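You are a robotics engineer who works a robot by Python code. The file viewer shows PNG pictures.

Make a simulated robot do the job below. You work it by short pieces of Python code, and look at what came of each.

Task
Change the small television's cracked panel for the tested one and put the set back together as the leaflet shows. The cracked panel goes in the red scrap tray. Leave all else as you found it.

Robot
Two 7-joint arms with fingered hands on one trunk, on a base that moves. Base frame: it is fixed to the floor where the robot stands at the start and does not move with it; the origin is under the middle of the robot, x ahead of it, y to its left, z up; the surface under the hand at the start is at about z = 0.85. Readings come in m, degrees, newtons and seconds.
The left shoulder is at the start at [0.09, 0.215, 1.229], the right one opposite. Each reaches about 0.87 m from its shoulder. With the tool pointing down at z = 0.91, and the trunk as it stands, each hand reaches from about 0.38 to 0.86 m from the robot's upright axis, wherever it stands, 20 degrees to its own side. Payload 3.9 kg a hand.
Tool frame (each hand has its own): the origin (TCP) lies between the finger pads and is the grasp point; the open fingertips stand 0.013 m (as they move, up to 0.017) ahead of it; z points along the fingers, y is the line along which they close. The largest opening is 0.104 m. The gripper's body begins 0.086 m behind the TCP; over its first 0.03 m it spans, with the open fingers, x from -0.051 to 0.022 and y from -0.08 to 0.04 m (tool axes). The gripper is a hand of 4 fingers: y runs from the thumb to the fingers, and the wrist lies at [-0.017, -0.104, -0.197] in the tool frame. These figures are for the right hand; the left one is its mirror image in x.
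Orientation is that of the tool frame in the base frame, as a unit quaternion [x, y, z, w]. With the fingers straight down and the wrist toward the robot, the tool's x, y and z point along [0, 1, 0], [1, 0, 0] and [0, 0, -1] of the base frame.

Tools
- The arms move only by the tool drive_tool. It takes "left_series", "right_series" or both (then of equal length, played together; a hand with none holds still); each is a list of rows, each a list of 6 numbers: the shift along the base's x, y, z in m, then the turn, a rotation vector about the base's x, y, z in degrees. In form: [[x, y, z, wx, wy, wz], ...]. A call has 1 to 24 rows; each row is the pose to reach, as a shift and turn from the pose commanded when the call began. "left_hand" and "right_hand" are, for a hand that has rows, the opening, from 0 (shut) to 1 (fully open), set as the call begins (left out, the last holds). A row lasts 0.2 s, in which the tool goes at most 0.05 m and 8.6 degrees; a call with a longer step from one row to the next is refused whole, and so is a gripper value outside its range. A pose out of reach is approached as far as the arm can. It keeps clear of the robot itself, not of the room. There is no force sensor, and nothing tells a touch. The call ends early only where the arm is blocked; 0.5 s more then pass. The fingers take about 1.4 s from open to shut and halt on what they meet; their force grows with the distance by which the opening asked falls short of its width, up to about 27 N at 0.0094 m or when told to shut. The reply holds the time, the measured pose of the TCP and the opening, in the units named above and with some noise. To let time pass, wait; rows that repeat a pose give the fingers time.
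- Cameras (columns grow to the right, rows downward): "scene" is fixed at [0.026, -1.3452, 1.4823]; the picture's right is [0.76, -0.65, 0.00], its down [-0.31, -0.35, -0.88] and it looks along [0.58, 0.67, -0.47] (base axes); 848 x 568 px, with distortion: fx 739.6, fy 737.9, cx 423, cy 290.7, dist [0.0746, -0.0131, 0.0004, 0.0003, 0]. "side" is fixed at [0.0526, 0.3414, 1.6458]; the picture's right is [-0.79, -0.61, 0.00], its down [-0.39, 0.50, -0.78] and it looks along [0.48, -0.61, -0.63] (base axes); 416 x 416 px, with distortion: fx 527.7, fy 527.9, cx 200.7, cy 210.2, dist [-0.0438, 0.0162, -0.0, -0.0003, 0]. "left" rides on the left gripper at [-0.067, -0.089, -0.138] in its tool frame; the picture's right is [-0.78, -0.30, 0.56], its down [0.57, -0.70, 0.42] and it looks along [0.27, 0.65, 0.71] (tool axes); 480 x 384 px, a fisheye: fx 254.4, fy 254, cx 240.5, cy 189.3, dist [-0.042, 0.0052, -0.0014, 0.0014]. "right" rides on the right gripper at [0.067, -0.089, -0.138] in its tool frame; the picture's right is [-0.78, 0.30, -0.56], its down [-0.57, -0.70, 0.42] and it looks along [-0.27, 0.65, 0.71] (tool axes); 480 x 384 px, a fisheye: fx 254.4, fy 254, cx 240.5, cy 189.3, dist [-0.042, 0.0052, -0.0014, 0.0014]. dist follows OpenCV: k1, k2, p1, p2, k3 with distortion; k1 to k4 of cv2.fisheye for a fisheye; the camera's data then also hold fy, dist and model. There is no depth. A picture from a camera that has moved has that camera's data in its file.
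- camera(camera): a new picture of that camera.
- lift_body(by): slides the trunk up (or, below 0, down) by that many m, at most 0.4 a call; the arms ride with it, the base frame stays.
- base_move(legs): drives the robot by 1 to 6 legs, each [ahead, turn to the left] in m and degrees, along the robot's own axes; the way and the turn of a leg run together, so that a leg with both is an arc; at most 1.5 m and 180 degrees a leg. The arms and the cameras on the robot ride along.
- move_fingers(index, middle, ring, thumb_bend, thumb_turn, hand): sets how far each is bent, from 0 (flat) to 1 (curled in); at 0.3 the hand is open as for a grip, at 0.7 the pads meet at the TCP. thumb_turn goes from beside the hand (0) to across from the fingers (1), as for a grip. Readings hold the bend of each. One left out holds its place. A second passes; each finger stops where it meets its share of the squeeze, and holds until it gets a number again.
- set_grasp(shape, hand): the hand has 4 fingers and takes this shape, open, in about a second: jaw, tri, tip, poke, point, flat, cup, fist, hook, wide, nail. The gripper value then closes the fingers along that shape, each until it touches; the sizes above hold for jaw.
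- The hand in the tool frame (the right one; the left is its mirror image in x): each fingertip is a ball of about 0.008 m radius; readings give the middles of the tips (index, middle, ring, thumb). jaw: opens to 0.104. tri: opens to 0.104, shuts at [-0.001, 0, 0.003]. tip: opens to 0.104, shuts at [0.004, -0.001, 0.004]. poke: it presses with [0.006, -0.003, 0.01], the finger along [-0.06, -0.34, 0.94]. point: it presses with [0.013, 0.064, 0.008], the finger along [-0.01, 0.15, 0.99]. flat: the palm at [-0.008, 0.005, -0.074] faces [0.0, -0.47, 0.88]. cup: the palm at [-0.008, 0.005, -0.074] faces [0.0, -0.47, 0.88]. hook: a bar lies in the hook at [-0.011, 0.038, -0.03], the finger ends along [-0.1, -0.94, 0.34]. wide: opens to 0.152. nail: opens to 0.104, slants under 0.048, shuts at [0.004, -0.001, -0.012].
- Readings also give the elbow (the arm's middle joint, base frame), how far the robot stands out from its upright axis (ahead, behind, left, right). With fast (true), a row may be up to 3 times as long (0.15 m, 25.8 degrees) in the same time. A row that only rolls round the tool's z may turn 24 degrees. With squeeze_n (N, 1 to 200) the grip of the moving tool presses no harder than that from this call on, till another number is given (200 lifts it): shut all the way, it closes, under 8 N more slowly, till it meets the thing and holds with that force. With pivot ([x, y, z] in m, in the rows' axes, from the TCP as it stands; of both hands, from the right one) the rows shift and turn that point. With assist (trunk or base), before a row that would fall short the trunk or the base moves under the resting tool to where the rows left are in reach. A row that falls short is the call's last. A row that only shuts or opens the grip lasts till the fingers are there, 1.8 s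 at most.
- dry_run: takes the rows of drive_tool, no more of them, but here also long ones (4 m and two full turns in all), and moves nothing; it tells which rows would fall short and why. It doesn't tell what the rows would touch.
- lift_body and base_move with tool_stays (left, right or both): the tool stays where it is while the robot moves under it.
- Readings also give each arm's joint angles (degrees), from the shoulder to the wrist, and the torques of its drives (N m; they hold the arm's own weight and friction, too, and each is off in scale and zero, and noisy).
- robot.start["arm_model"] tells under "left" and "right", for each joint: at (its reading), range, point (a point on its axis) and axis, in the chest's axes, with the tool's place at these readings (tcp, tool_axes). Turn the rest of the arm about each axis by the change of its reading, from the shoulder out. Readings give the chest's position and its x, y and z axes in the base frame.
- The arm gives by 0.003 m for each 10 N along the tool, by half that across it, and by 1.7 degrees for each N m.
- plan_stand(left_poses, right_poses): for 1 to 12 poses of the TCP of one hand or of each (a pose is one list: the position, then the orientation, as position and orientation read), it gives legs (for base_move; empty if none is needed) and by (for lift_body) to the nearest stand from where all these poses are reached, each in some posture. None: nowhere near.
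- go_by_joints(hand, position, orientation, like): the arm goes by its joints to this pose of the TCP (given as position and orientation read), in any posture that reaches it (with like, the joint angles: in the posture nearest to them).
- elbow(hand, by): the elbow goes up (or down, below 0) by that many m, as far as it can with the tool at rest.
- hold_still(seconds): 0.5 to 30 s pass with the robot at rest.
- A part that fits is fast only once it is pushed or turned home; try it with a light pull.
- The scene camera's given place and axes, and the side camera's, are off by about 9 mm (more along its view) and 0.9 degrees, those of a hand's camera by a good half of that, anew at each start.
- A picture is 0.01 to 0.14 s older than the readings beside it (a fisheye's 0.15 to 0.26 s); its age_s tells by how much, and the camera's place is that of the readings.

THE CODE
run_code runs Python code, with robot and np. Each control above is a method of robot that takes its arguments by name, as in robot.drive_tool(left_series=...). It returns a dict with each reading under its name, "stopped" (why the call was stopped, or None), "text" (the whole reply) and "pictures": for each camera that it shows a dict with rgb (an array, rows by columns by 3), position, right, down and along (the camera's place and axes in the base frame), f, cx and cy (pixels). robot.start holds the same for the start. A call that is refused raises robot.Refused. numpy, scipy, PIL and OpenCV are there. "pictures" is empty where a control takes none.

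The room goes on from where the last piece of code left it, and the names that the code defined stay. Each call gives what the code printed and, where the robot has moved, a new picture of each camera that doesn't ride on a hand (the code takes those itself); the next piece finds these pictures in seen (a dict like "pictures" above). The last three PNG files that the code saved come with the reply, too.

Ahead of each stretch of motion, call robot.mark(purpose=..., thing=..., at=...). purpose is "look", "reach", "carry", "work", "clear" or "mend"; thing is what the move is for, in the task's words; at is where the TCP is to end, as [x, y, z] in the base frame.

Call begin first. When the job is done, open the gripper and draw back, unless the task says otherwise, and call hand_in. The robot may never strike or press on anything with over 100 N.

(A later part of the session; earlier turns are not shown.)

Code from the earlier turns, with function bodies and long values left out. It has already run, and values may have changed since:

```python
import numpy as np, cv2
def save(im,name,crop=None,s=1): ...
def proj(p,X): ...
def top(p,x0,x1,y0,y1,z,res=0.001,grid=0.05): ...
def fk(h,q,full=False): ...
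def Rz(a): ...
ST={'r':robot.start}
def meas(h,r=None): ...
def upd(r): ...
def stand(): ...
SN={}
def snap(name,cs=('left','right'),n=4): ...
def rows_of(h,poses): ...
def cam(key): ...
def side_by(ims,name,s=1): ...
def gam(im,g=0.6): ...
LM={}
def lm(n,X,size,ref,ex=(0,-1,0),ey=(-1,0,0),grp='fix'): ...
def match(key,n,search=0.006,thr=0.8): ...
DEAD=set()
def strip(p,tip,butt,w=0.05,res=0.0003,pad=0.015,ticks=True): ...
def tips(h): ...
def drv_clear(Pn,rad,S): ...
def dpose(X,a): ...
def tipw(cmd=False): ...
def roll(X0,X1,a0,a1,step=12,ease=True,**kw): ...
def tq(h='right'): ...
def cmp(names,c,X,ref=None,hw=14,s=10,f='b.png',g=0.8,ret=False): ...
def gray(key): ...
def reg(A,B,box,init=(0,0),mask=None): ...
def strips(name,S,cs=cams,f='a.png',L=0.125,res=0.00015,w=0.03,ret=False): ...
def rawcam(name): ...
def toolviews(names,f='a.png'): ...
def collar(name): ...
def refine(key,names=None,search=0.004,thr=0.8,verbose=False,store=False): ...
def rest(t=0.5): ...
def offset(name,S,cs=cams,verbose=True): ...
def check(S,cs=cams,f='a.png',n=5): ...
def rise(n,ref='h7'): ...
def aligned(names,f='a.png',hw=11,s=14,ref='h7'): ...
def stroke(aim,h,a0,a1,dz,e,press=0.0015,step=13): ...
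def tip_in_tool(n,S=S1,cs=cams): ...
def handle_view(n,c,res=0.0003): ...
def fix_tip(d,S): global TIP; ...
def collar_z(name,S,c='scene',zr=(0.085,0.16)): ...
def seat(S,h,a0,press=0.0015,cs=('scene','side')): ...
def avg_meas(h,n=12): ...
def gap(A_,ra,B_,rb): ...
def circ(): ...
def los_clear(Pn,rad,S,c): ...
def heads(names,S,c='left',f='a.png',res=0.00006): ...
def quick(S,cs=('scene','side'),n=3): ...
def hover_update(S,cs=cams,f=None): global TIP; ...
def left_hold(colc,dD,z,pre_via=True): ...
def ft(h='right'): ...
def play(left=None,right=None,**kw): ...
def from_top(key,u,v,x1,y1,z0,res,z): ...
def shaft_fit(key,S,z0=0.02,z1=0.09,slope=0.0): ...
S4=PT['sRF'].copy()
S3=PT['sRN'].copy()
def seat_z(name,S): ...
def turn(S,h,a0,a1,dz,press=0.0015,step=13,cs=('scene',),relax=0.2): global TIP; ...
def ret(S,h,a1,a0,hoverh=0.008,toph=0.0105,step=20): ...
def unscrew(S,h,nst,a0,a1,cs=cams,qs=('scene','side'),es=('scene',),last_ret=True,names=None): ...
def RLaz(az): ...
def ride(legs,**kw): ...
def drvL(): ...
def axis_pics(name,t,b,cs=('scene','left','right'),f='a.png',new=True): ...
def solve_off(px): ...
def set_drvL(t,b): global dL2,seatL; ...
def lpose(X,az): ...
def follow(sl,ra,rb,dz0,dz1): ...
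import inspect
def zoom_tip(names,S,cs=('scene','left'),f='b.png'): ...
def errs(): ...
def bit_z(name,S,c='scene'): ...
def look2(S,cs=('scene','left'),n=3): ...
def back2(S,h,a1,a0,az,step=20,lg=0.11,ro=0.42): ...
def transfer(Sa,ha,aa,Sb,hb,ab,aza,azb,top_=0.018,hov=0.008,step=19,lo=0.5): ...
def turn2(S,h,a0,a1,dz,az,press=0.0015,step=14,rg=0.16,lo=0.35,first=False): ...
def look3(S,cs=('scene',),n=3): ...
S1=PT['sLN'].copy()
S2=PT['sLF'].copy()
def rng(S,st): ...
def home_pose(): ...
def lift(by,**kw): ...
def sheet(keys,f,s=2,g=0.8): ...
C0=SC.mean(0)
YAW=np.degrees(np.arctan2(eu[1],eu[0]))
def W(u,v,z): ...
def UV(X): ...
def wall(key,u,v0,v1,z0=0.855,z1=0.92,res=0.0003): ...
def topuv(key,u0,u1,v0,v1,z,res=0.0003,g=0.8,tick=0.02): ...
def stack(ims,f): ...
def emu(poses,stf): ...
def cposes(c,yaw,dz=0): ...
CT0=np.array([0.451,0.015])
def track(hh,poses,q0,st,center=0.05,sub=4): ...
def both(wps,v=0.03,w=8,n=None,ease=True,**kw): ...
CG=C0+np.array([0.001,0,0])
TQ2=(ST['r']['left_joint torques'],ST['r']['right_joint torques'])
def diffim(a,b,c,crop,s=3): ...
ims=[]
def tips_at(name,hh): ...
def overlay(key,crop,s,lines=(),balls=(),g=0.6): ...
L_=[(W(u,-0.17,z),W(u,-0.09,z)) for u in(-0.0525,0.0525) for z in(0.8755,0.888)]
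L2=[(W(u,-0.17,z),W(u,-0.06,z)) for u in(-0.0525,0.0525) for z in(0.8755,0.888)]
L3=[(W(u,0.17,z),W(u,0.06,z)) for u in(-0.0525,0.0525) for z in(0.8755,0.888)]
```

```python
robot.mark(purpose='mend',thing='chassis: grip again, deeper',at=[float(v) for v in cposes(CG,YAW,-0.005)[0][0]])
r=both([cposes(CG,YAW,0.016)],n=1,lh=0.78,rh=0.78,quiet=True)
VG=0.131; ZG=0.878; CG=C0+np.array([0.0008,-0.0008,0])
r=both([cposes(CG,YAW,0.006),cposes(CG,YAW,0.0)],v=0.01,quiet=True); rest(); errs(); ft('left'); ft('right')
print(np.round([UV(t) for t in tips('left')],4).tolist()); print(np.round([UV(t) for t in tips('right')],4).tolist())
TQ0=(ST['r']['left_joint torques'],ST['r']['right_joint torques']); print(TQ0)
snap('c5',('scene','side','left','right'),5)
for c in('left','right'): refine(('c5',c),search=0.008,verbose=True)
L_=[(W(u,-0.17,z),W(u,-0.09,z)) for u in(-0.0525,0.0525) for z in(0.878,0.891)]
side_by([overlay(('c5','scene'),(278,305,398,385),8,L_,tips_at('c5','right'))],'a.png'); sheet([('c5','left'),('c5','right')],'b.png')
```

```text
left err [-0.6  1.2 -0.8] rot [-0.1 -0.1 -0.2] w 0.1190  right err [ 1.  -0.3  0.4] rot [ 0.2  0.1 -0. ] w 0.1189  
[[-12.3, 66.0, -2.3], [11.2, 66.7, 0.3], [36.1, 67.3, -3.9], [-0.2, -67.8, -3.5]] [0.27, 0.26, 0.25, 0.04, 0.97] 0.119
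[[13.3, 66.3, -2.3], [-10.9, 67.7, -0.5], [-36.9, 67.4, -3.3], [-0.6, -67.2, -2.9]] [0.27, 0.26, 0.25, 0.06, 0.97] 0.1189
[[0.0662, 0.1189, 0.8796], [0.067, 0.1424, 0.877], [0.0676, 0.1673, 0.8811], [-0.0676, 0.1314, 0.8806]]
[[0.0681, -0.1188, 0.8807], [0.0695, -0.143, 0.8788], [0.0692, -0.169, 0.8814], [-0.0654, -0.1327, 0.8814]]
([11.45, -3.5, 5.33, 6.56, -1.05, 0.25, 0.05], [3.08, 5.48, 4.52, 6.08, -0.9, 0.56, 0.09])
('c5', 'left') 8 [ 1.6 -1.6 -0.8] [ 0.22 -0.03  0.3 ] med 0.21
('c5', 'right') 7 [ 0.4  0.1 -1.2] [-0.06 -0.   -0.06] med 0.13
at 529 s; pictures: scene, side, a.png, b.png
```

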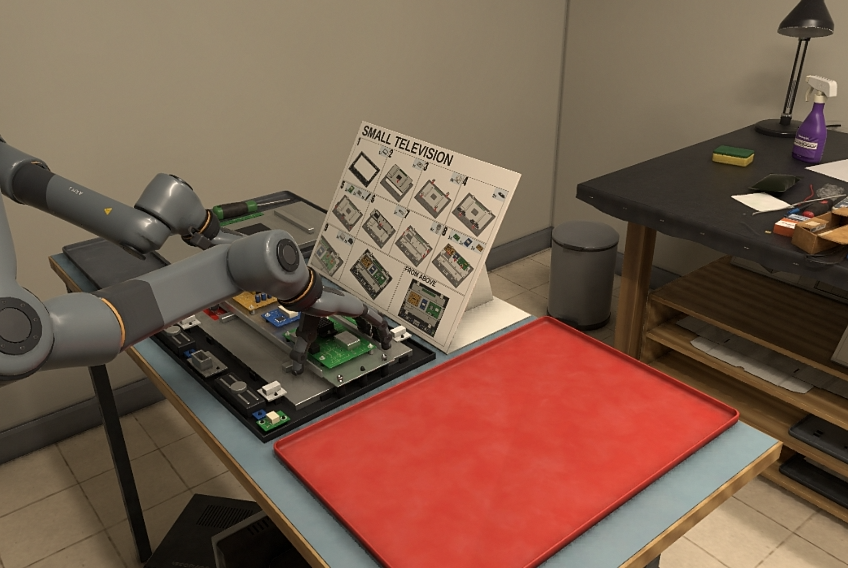

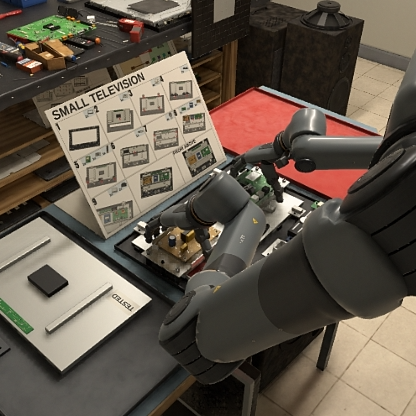

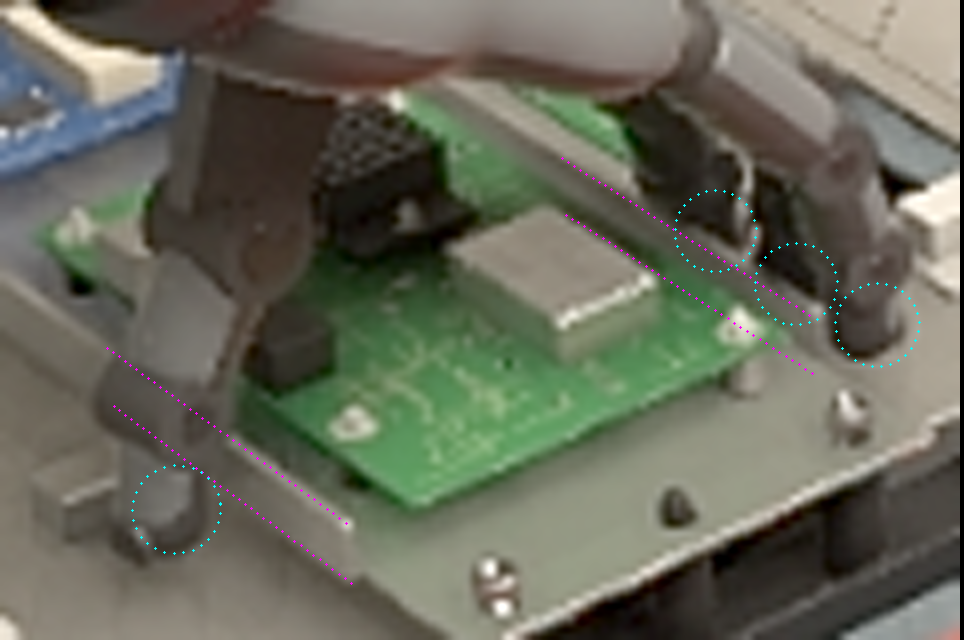

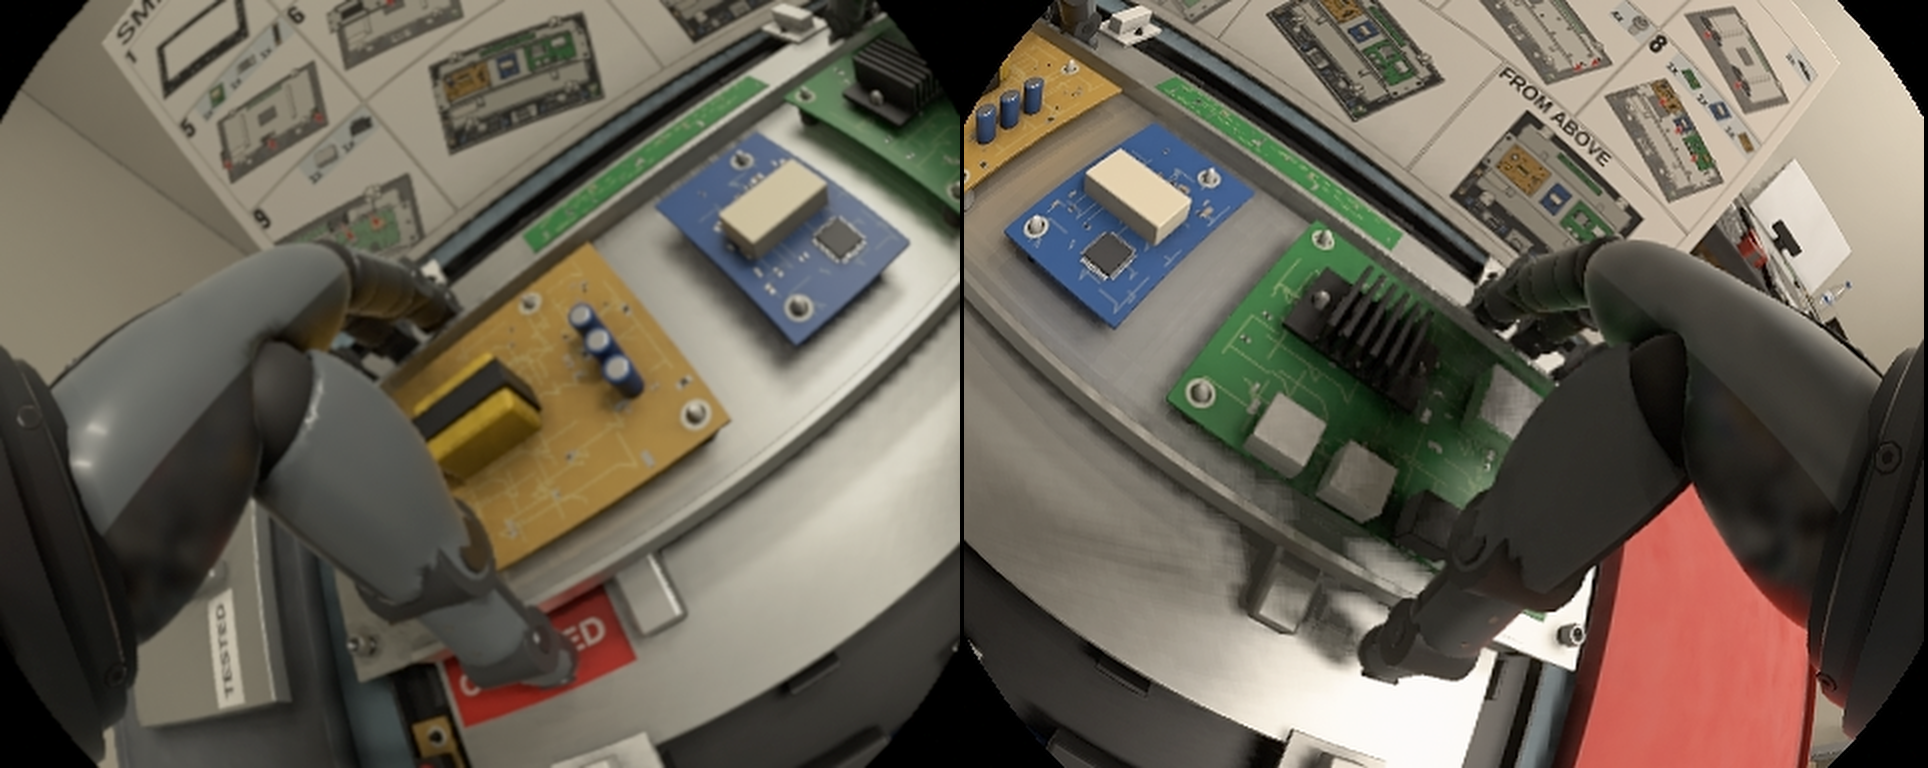

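```python
ZG=0.8765
r=both([cposes(CG,YAW,0.0)],n=1,quiet=True)
for hh in('left','right'):
    r=upd(robot.move_fingers(index=0.42,middle=0.42,ring=0.12,thumb_bend=0.42,hand=hh))
rest(); errs(); ft('left'); ft('right')
print(np.round([UV(t) for t in tips('left')],4).tolist()); print(np.round([UV(t) for t in tips('right')],4).tolist())
TQ1=(ST['r']['left_joint torques'],ST['r']['right_joint torques']); print(TQ1)
snap('c6',('scene','side','left','right'),6)
for c in('left','right'): refine(('c6',c),search=0.008,verbose=True)
side_by([overlay(('c6','scene'),(278,305,398,385),8,L_,tips_at('c6','right'))],'a.png'); sheet([('c6','left'),('c6','right')],'b.png')
def wrench(hh,tq_,tq0,rd=None):
    rd=rd or ST['r']; q=rd[hh+'_joint angles']; P_,Rq,pts,axs=fk(hh,q,True); J=np.r_[np.cross(axs,P_-pts).T,axs.T]
    dt=np.array(tq_)-np.array(tq0); A_=J.T[:,:3]; f,*_=np.linalg.lstsq(A_,dt,rcond=None); return np.round(Rz(stand()[2])@f,1)
print('force by hand on thing',[wrench(hh,TQ1[i],TQ0[i]) for i,hh in enumerate(('left','right'))])
```

```text
left err [1.5 0.2 0.4] rot [ 0.   0.3 -0.2] w 0.1033  right err [ 2.7  1.  -1.1] rot [0.2 0.2 0.1] w 0.1023  
[[-11.6, 56.4, 1.1], [11.4, 49.6, 3.0], [37.6, 84.4, -10.8], [-0.6, -61.6, -0.1]] [0.34, 0.38, 0.12, 0.4, 0.97] 0.1033
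[[11.6, 56.1, 2.0], [-10.4, 51.0, 2.7], [-37.0, 82.9, -11.2], [0.5, -61.5, -0.1]] [0.34, 0.37, 0.12, 0.4, 0.97] 0.1023
[[0.0587, 0.1187, 0.8755], [0.052, 0.1417, 0.8736], [0.0869, 0.1678, 0.8872], [-0.0592, 0.13, 0.8773]]
[[0.0595, -0.119, 0.8733], [0.0545, -0.141, 0.8725], [0.0865, -0.1676, 0.8863], [-0.058, -0.1304, 0.8757]]
([9.5, -4.53, 3.55, 7.32, -0.5, 0.09, -0.1], [1.52, 5.63, 3.8, 5.46, -0.64, 0.09, 0.04])
('c6', 'left') 7 [ 2.3 -1.3 -0.6] [0.22 0.04 0.27] med 0.29
('c6', 'right') 8 [ 1.2  0.3 -3.3] [ 0.   -0.21 -0.26] med 0.33
force by hand on thing [array([-5. , -0.3, -0. ]), array([-2.9, -0.3, -0.2])]
at 533 s; pictures: scene, side, a.png, b.png
```

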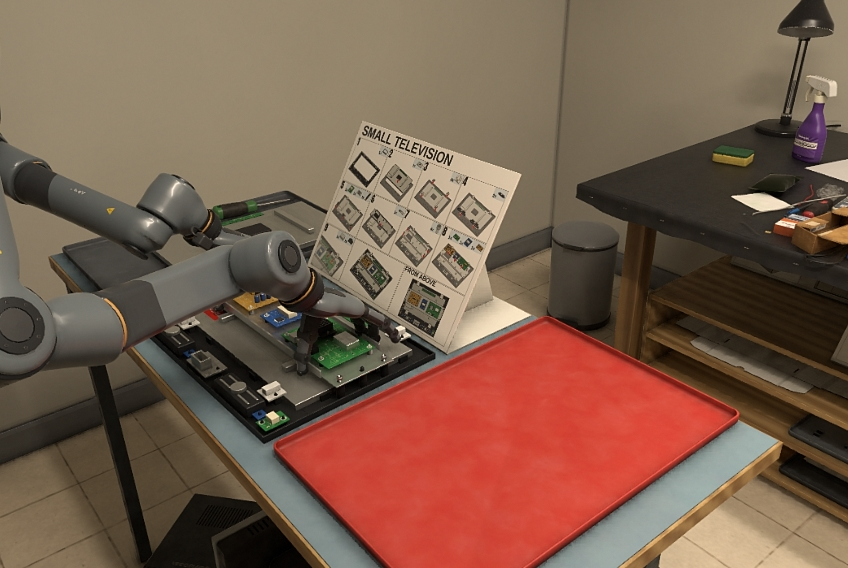

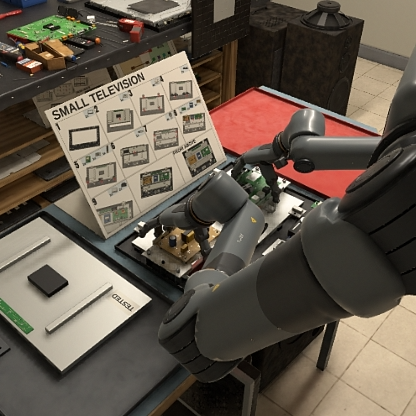

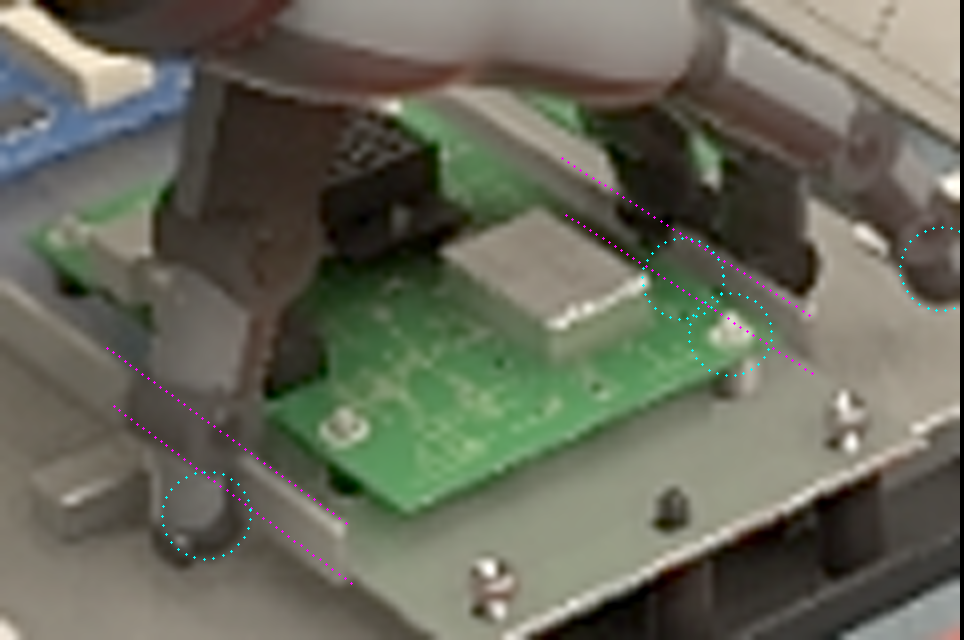

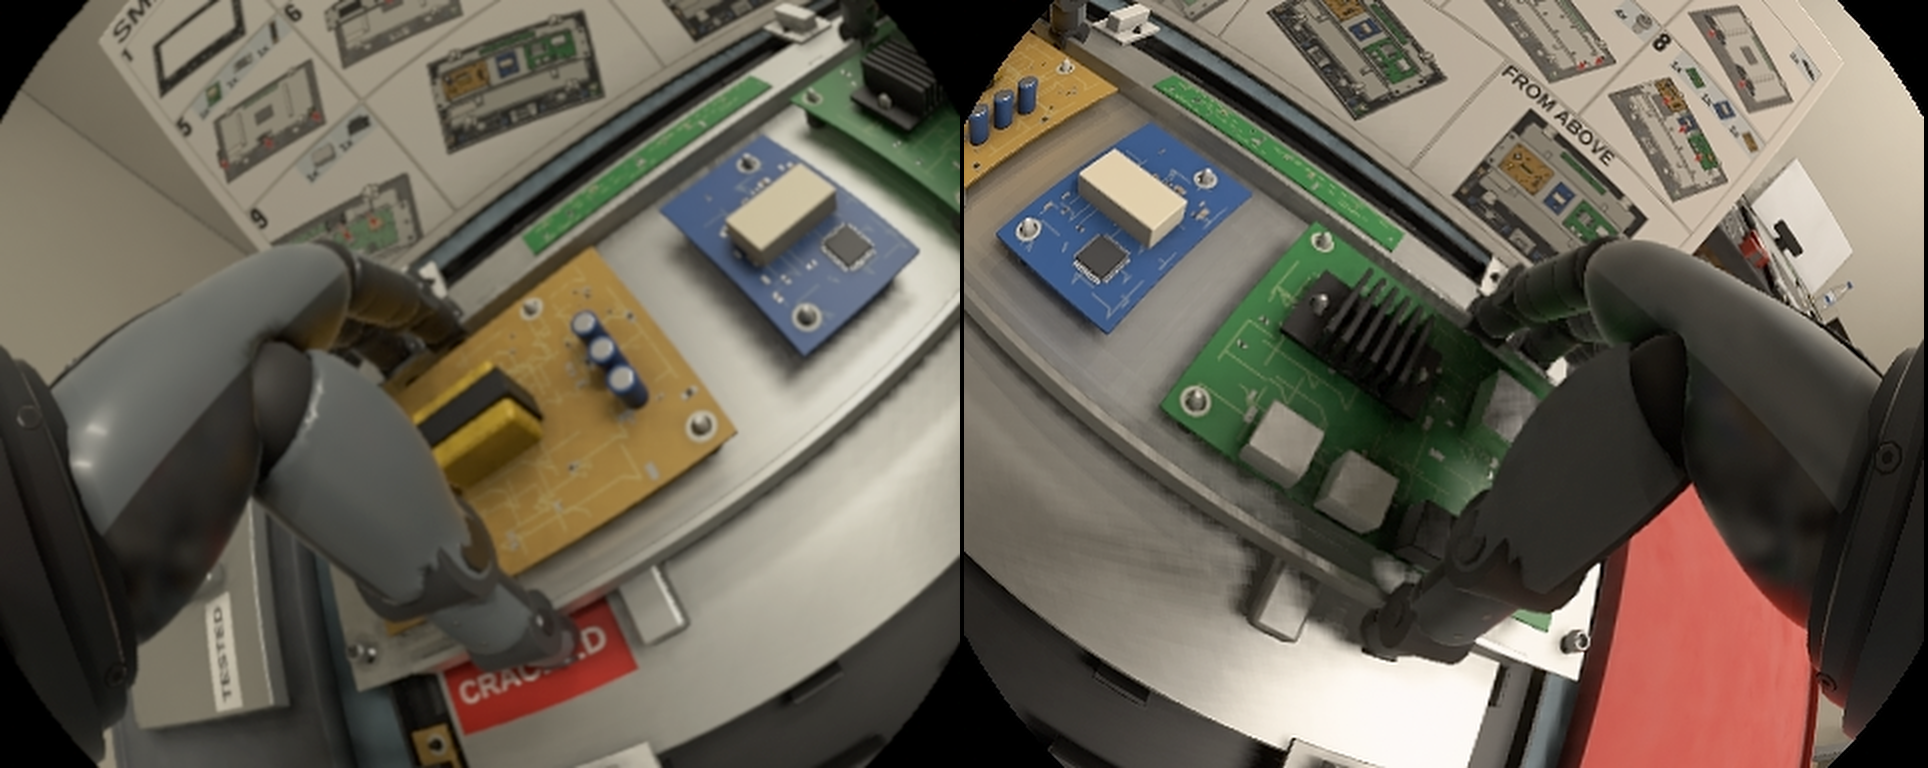

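```python
def pshift(ka,kb,X,hw=7,search=14,guess=(0,0)):
    pa,pb=cam(ka),cam(kb); u=proj(pa,np.array(X))[0]; ga=pa['rgb'].astype(np.float32); gb=pb['rgb'].astype(np.float32); s=4
    def patch(g,c,r): 
        xs=np.arange(-r*s,r*s+1)/s; mx,my=np.meshgrid(c[0]+xs,c[1]+xs); return cv2.remap(g,mx.astype(np.float32),my.astype(np.float32),cv2.INTER_CUBIC)
    T=patch(ga,u,hw); I=patch(gb,u+np.array(guess),hw+search); m=cv2.matchTemplate(I,T,cv2.TM_CCOEFF_NORMED); _,mx,_,l=cv2.minMaxLoc(m)
    d=np.array(l,float)
    for ax_ in(0,1):
        i=l[ax_]
        if 0<i<m.shape[1-ax_]-1:
            a_,b_,c_=(m[l[1],i-1:i+2] if ax_==0 else m[i-1:i+2,l[0]]); d[ax_]+=0.5*(a_-c_)/(a_-2*b_+c_)
    return np.round(d/s-search+np.array(guess),2),round(mx,2)
PCH={'scene':{'chasR':W(-0.033,-0.17,0.892),'bezRF':W(0.135,-0.21,0.858),'bezRN':W(-0.15,-0.195,0.872),'spk':W(-0.15,-0.107,0.878),'btn':W(-0.11,0.19,0.872)},'side':{'chasL':W(0.02,0.16,0.905),'bezLF':W(0.135,0.21,0.858),'bezLN':W(-0.13,0.19,0.87)}}
def watch(n0,n1):
    print('   '+'  '.join('%s %s'%(k,pshift((n0,c),(n1,c),X,hw=6,search=10)) for c in PCH for k,X in PCH[c].items()).replace('array',''))
watch('c3','c6')
robot.mark(purpose='carry',thing='chassis, to the front of the grey tray',at=[float(v) for v in cposes(CT0,YAW,-0.013)[0][0]])
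CG=CG+np.array([0.002,0,0])
for i,z in enumerate((0.003,0.006)):
    r=both([cposes(CG,YAW,z)],n=2,quiet=True); errs(); print(z,[wrench(hh,ST['r'][hh+'_joint torques'],TQ0[i]) for i,hh in enumerate(('left','right'))])
    n_='c7_%d'%round(z*1e3); snap(n_,('scene','side'),3); watch('c6',n_)
ft('left'); ft('right')
```

```text
chasR (([-0.65,  0.19]), 0.96)  bezRF (([-0.25, -0.17]), 0.99)  bezRN (([0.41, 0.09]), 0.99)  spk (([0.17, 0.12]), 0.98)  btn (([-3.25,  7.99]), 1.0)  chasL (([0.53, 0.47]), 0.85)  bezLF (([0.25, 0.38]), 0.99)  bezLN (([-1.31, -0.84]), 0.99)
left err [ 0.7 -1.5 -1.3] rot [-0.1  0.2 -0.2] w 0.1030  right err [-0.4  0.1 -2.1] rot [ 0.2 -0.   0.1] w 0.1022  
0.003 [array([-0.4,  0.2,  2.6]), array([-1.3, -2.2,  4.1])]
   chasR (([ 0.21, -0.5 ]), 0.94)  bezRF (([-0., -0.]), 1.0)  bezRN (([-0., -0.]), 1.0)  spk (([-0.01, -0.01]), 1.0)  btn (([-4.03,  8.14]), 0.6)  chasL (([-0.03, -0.36]), 0.87)  bezLF (([-0., -0.]), 1.0)  bezLN (([0.01, 0.01]), 1.0)
left err [ 1.4  0.7 -1.3] rot [ 0.  0. -0.] w 0.1030  right err [ 1.3  0.6 -1.4] rot [ 0.2 -0.   0.1] w 0.1022  
0.006 [array([ 2.4, -0.8,  2.5]), array([ 0.7, -1. ,  2.3])]
   chasR (([-0.3 , -2.36]), 0.96)  bezRF (([-0., -0.]), 1.0)  bezRN (([ 0., -0.]), 1.0)  spk (([-0., -0.]), 1.0)  btn (([ 7.51, -3.75]), 0.61)  chasL (([-0. , -1.5]), 0.87)  bezLF (([-0., -0.]), 1.0)  bezLN (([ 0.04, -0.71]), 0.99)
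[[-12.2, 55.1, 2.8], [11.4, 49.6, 3.0], [37.6, 84.4, -10.8], [-2.1, -62.9, -1.3]] [0.34, 0.38, 0.12, 0.4, 0.96] 0.103
[[11.6, 56.1, 2.0], [-10.4, 51.0, 2.7], [-37.0, 82.9, -11.2], [0.5, -61.5, -0.1]] [0.34, 0.37, 0.12, 0.4, 0.97] 0.1022
at 535 s; pictures: scene, side
```

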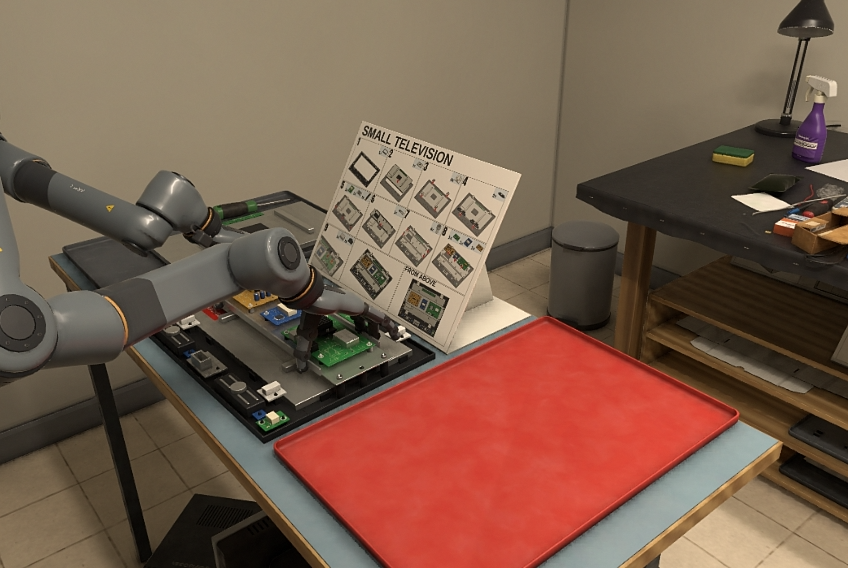

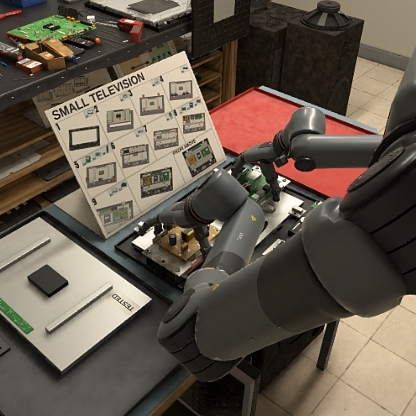

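```python
del PCH['scene']['btn']
for z in (0.011,0.018):
    r=both([cposes(CG,YAW,z)],n=2,quiet=True); errs(); F_=[wrench(hh,ST['r'][hh+'_joint torques'],TQ0[i]) for i,hh in enumerate(('left','right'))]; print(z,F_)
    n_='c7_%d'%round(z*1e3); snap(n_,('scene','side'),3); watch('c6',n_)
    if max(f[2] for f in F_)>8: break
rest(); ft('left'); ft('right'); snap('c8',('scene','side','left','right'),6)
side_by([gam(cam((n_,'scene'))['rgb'][315:410,300:440],0.5) for n_ in('c6','c8')],'b.png',6); sheet([('c8','left'),('c8','right')],'a.png')
```

```text
left err [ 0.4 -0.1 -1.7] rot [ 0.  0. -0.] w 0.1030  right err [-0.   0.8 -0.1] rot [ 0.2 -0.  -0. ] w 0.1022  
0.011 [array([ 2.6, -1.5,  1.6]), array([ 1. , -0.9,  3.4])]
   chasR (([-0.47, -5.64]), 0.94)  bezRF (([-0., -0.]), 1.0)  bezRN (([-0., -0.]), 1.0)  spk (([0., 0.]), 1.0)  chasL (([-0.05, -3.64]), 0.91)  bezLF (([-0., -0.]), 1.0)  bezLN (([-0.46, -0.43]), 1.0)
left err [0.1 0.2 0.5] rot [ 0.   0.2 -0.3] w 0.1030  right err [ 0.9  0.3 -1.4] rot [ 0.2 -0.  -0. ] w 0.1022  
0.018 [array([-0.5,  1.4,  4.9]), array([ 1.3, -0.5,  2.1])]
   chasR (([-1.19, -9.06]), 0.96)  bezRF (([-0., -0.]), 1.0)  bezRN (([-0., -0.]), 1.0)  spk (([-0.,  0.]), 1.0)  chasL (([-0.01, -6.78]), 0.96)  bezLF (([-0.01, -0.  ]), 1.0)  bezLN (([-1.51, -0.49]), 0.98)
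[[-12.2, 55.1, 2.8], [11.4, 49.6, 3.0], [37.6, 84.4, -10.8], [-2.1, -62.9, -1.3]] [0.35, 0.38, 0.12, 0.4, 0.96] 0.103
[[11.6, 56.1, 2.0], [-10.4, 51.0, 2.7], [-37.0, 82.9, -11.2], [0.5, -61.5, -0.1]] [0.34, 0.37, 0.12, 0.4, 0.97] 0.1022
at 537 s; pictures: scene, side, b.png, a.png
```

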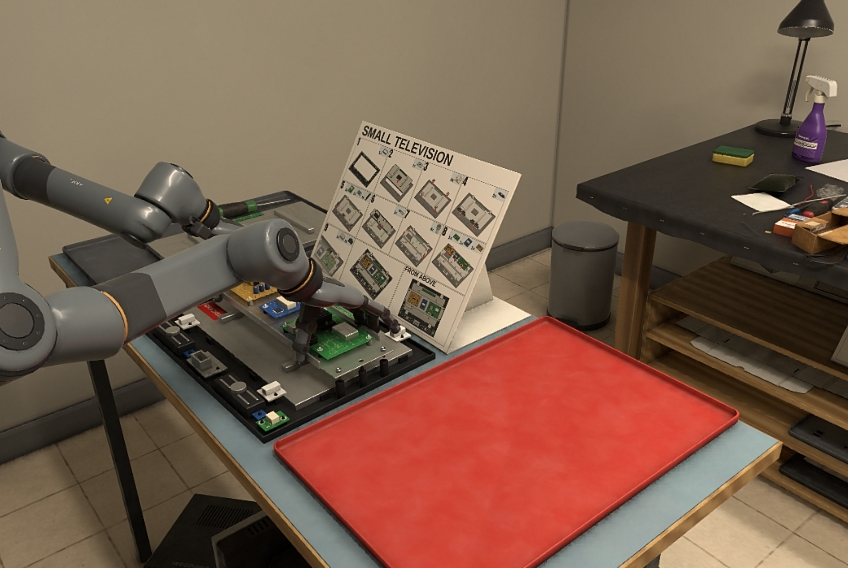

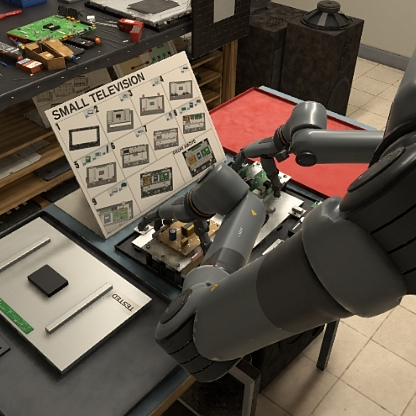

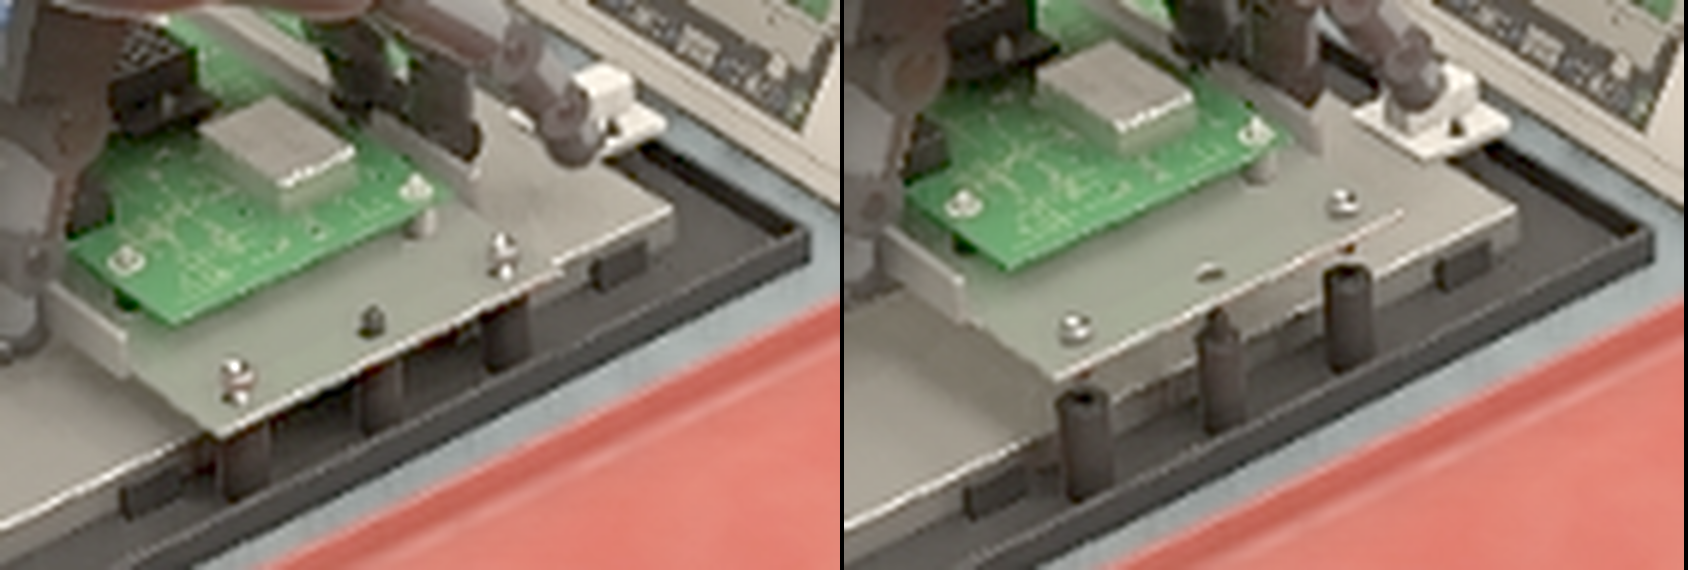

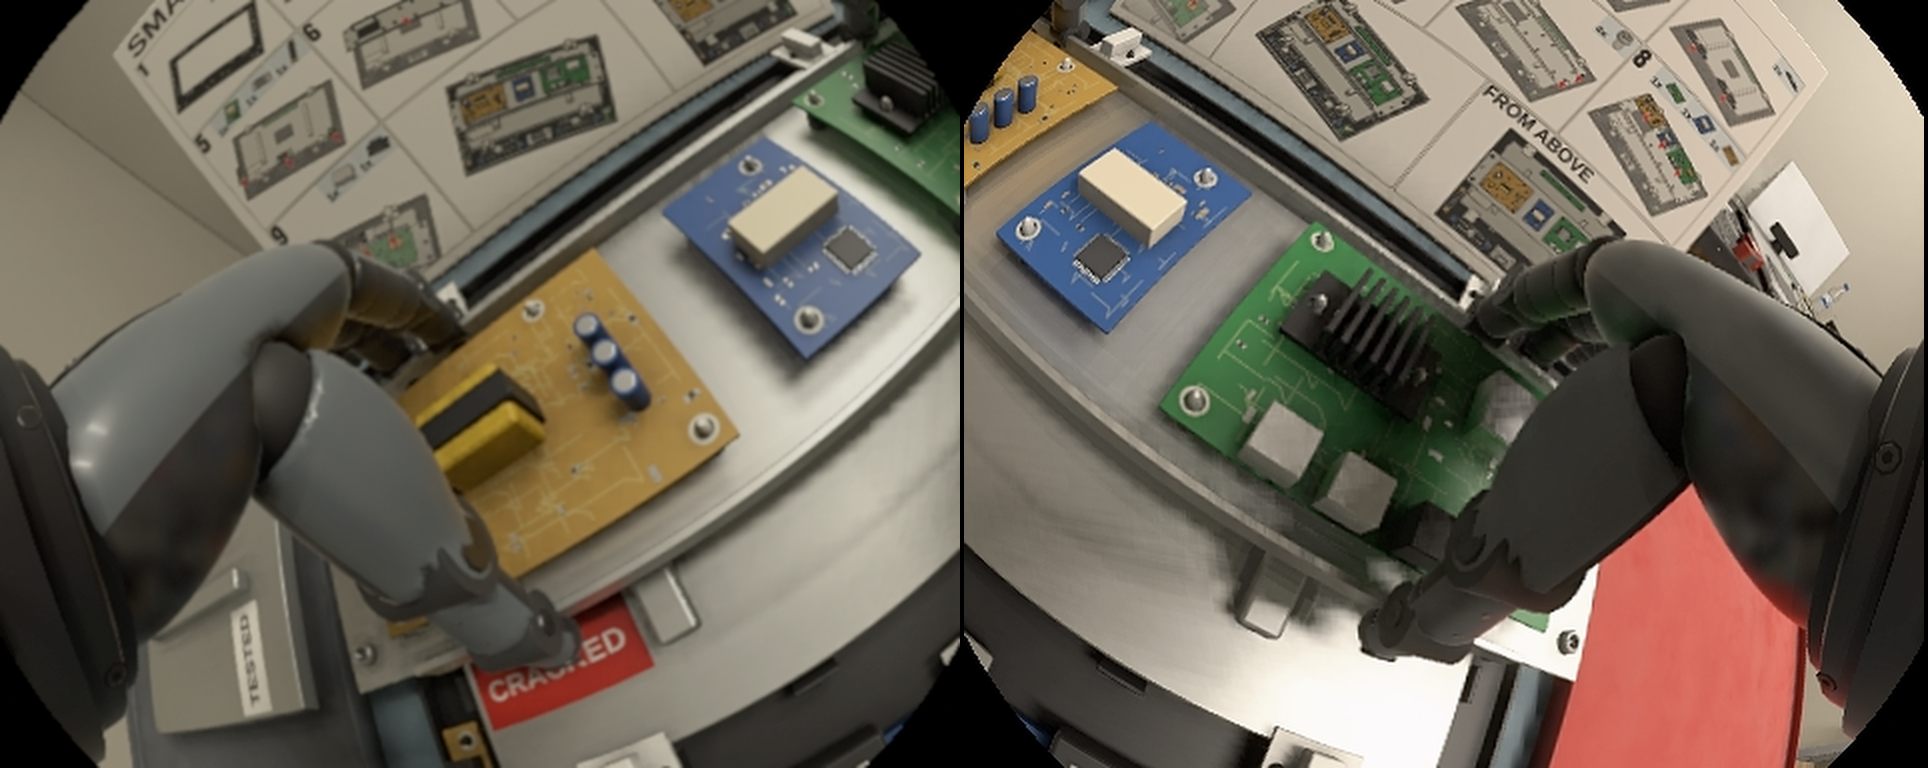

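```python
DEAD.add('chassis')
print(set(LM[k].get('group') if isinstance(LM[k],dict) else None for k in LM) if isinstance(LM,dict) else type(LM)); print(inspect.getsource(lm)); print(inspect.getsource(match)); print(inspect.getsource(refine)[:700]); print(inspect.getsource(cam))
ims=[top(cam(k),0.36,0.68,-0.23,0.24,0.865,0.0005,0.02) for k in(('g26','scene'),('g29','left'))]
save(gam(ims[0],0.55),'a.png'); save(gam(ims[1],0.6),'b.png'); save(gam(top(cam(('g24','side')),0.36,0.68,-0.23,0.24,0.865,0.0005,0.02),0.6),'c.png')
```

```text
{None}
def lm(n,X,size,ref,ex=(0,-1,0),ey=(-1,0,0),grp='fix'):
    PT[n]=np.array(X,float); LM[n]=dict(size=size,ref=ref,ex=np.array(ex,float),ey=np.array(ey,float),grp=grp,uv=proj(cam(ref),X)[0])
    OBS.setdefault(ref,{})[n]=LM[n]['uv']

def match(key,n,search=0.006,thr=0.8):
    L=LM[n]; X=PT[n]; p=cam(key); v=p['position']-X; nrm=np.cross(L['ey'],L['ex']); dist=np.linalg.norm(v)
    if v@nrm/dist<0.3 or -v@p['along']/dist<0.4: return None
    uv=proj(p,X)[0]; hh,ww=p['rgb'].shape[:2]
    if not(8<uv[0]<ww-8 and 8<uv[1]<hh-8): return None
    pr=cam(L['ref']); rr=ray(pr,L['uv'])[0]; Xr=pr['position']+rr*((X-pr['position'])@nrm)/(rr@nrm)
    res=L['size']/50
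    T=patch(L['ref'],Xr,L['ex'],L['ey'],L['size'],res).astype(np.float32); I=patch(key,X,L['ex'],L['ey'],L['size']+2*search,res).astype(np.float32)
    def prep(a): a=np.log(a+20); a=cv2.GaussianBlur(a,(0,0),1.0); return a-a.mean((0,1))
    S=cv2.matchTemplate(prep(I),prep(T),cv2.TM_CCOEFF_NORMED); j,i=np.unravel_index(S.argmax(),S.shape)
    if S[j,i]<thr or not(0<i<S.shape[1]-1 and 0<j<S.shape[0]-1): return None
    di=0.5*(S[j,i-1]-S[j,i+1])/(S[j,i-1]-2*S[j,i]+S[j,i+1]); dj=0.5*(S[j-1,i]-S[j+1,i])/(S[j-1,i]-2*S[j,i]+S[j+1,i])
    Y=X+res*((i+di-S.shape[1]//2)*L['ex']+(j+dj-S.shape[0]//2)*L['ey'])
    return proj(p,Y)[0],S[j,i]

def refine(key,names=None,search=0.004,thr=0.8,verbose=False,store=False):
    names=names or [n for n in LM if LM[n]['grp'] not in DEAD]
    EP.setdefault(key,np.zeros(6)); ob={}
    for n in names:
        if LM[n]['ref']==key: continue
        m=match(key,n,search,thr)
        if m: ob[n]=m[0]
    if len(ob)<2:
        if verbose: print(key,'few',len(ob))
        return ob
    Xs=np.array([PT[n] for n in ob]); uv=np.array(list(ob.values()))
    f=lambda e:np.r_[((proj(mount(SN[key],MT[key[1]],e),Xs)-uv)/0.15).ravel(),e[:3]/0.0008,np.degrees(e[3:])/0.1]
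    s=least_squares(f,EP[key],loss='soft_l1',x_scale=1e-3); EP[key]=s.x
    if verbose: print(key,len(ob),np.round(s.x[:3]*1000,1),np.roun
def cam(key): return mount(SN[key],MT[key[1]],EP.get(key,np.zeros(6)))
at 537 s; pictures: a.png, b.png, c.png
```

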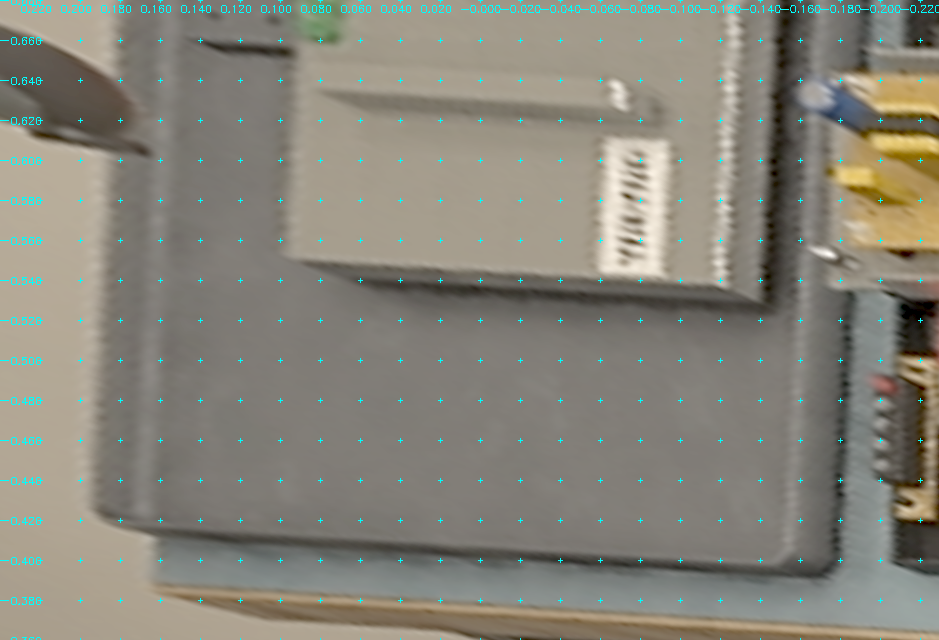

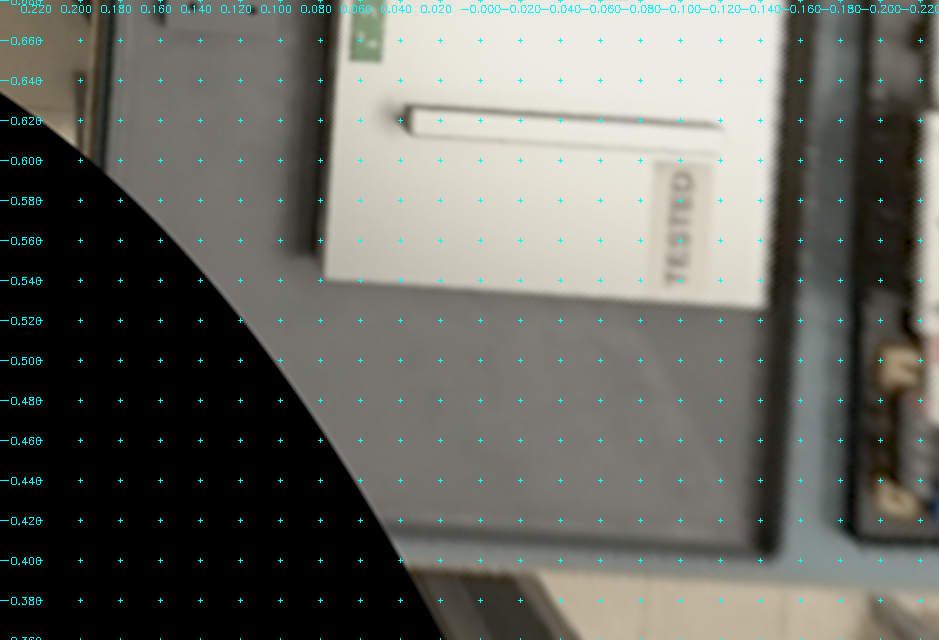

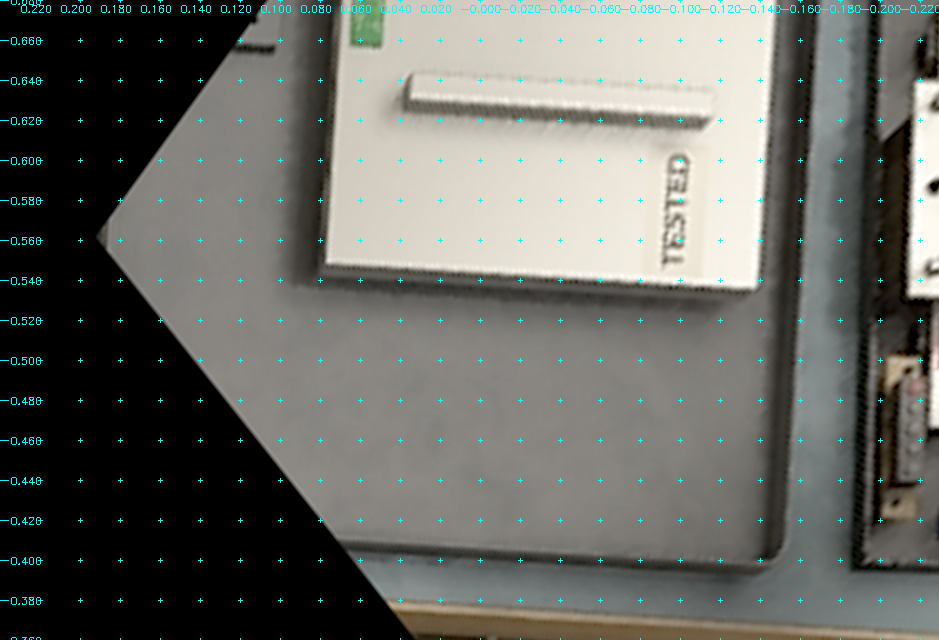

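```python
CT0=np.array([0.450,0.018]); YT=-2.6
def lerp(f,dz_): return cposes(CG[:2]*(1-f)+CT0*f,YAW*(1-f)+YT*f,dz_)
wps=[lerp(0.03,0.04),lerp(0.15,0.052),lerp(0.85,0.052),lerp(0.98,0.035),lerp(1,0.018),lerp(1,0.002)]
r_=robot.dry_run(left_series=rows_of('left',[x[0] for x in wps]),right_series=rows_of('right',[x[1] for x in wps])); print(r_['text'][:200])
if r_['text'].startswith('every'):
    r=both(wps,v=0.024); rest(); errs(); ft('left'); ft('right')
    snap('c9',('scene','side','left','right'),5)
    for c in('left','right'): refine(('c9',c),search=0.008,verbose=True)
    sheet([('c9','left'),('c9','right')],'a.png',g=0.6)
```

```text
every row is in reach
left fingertips at the last pose, as now bent (base frame): [[0.51, 0.134, 0.876], [0.506, 0.158, 0.876], [0.541, 0.182, 0.89], [0.392, 0.15, 0.88]]
right fingertips at the last 
left [0.4568 0.1493 0.8781] w 0.1035 q [9.4, 78.5, -61.0, 108.4, 5.0, -21.2, 70.5]  err mm [ 0.9  0.4 -0.4] deg [-0.24  0.09 -0.15]
right [ 0.443  -0.111   0.8785] w 0.1023 q [3.7, 4.0, -66.1, 91.8, -31.8, -84.9, 83.9]  err mm [-1.1  1.9  0. ] deg [-0.08  0.08 -0.15]
t 541.9 stand [ 0.0799 -0.2592 12.128   1.3614]
left err [ 0.8  0.4 -0.4] rot [-0.2  0.1 -0.2] w 0.1035  right err [-1.1  2.   0.1] rot [ 0.1  0.1 -0.2] w 0.1023  
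[[-12.2, 55.1, 2.8], [11.4, 49.6, 3.0], [37.6, 84.4, -10.8], [-0.6, -63.1, -1.0]] [0.35, 0.38, 0.12, 0.4, 0.97] 0.1035
[[11.6, 56.1, 2.0], [-10.4, 51.0, 2.7], [-37.0, 82.9, -11.2], [0.5, -61.5, -0.1]] [0.34, 0.37, 0.12, 0.4, 0.97] 0.1023
('c9', 'left') 5 [ 0.1  0.5 -0.8] [-0.    0.18  0.12] med 0.13
('c9', 'right') 15 [ 0.2 -0.2 -3.2] [ 0.03 -0.29 -0.02] med 0.07
at 542 s; pictures: scene, side, a.png
```

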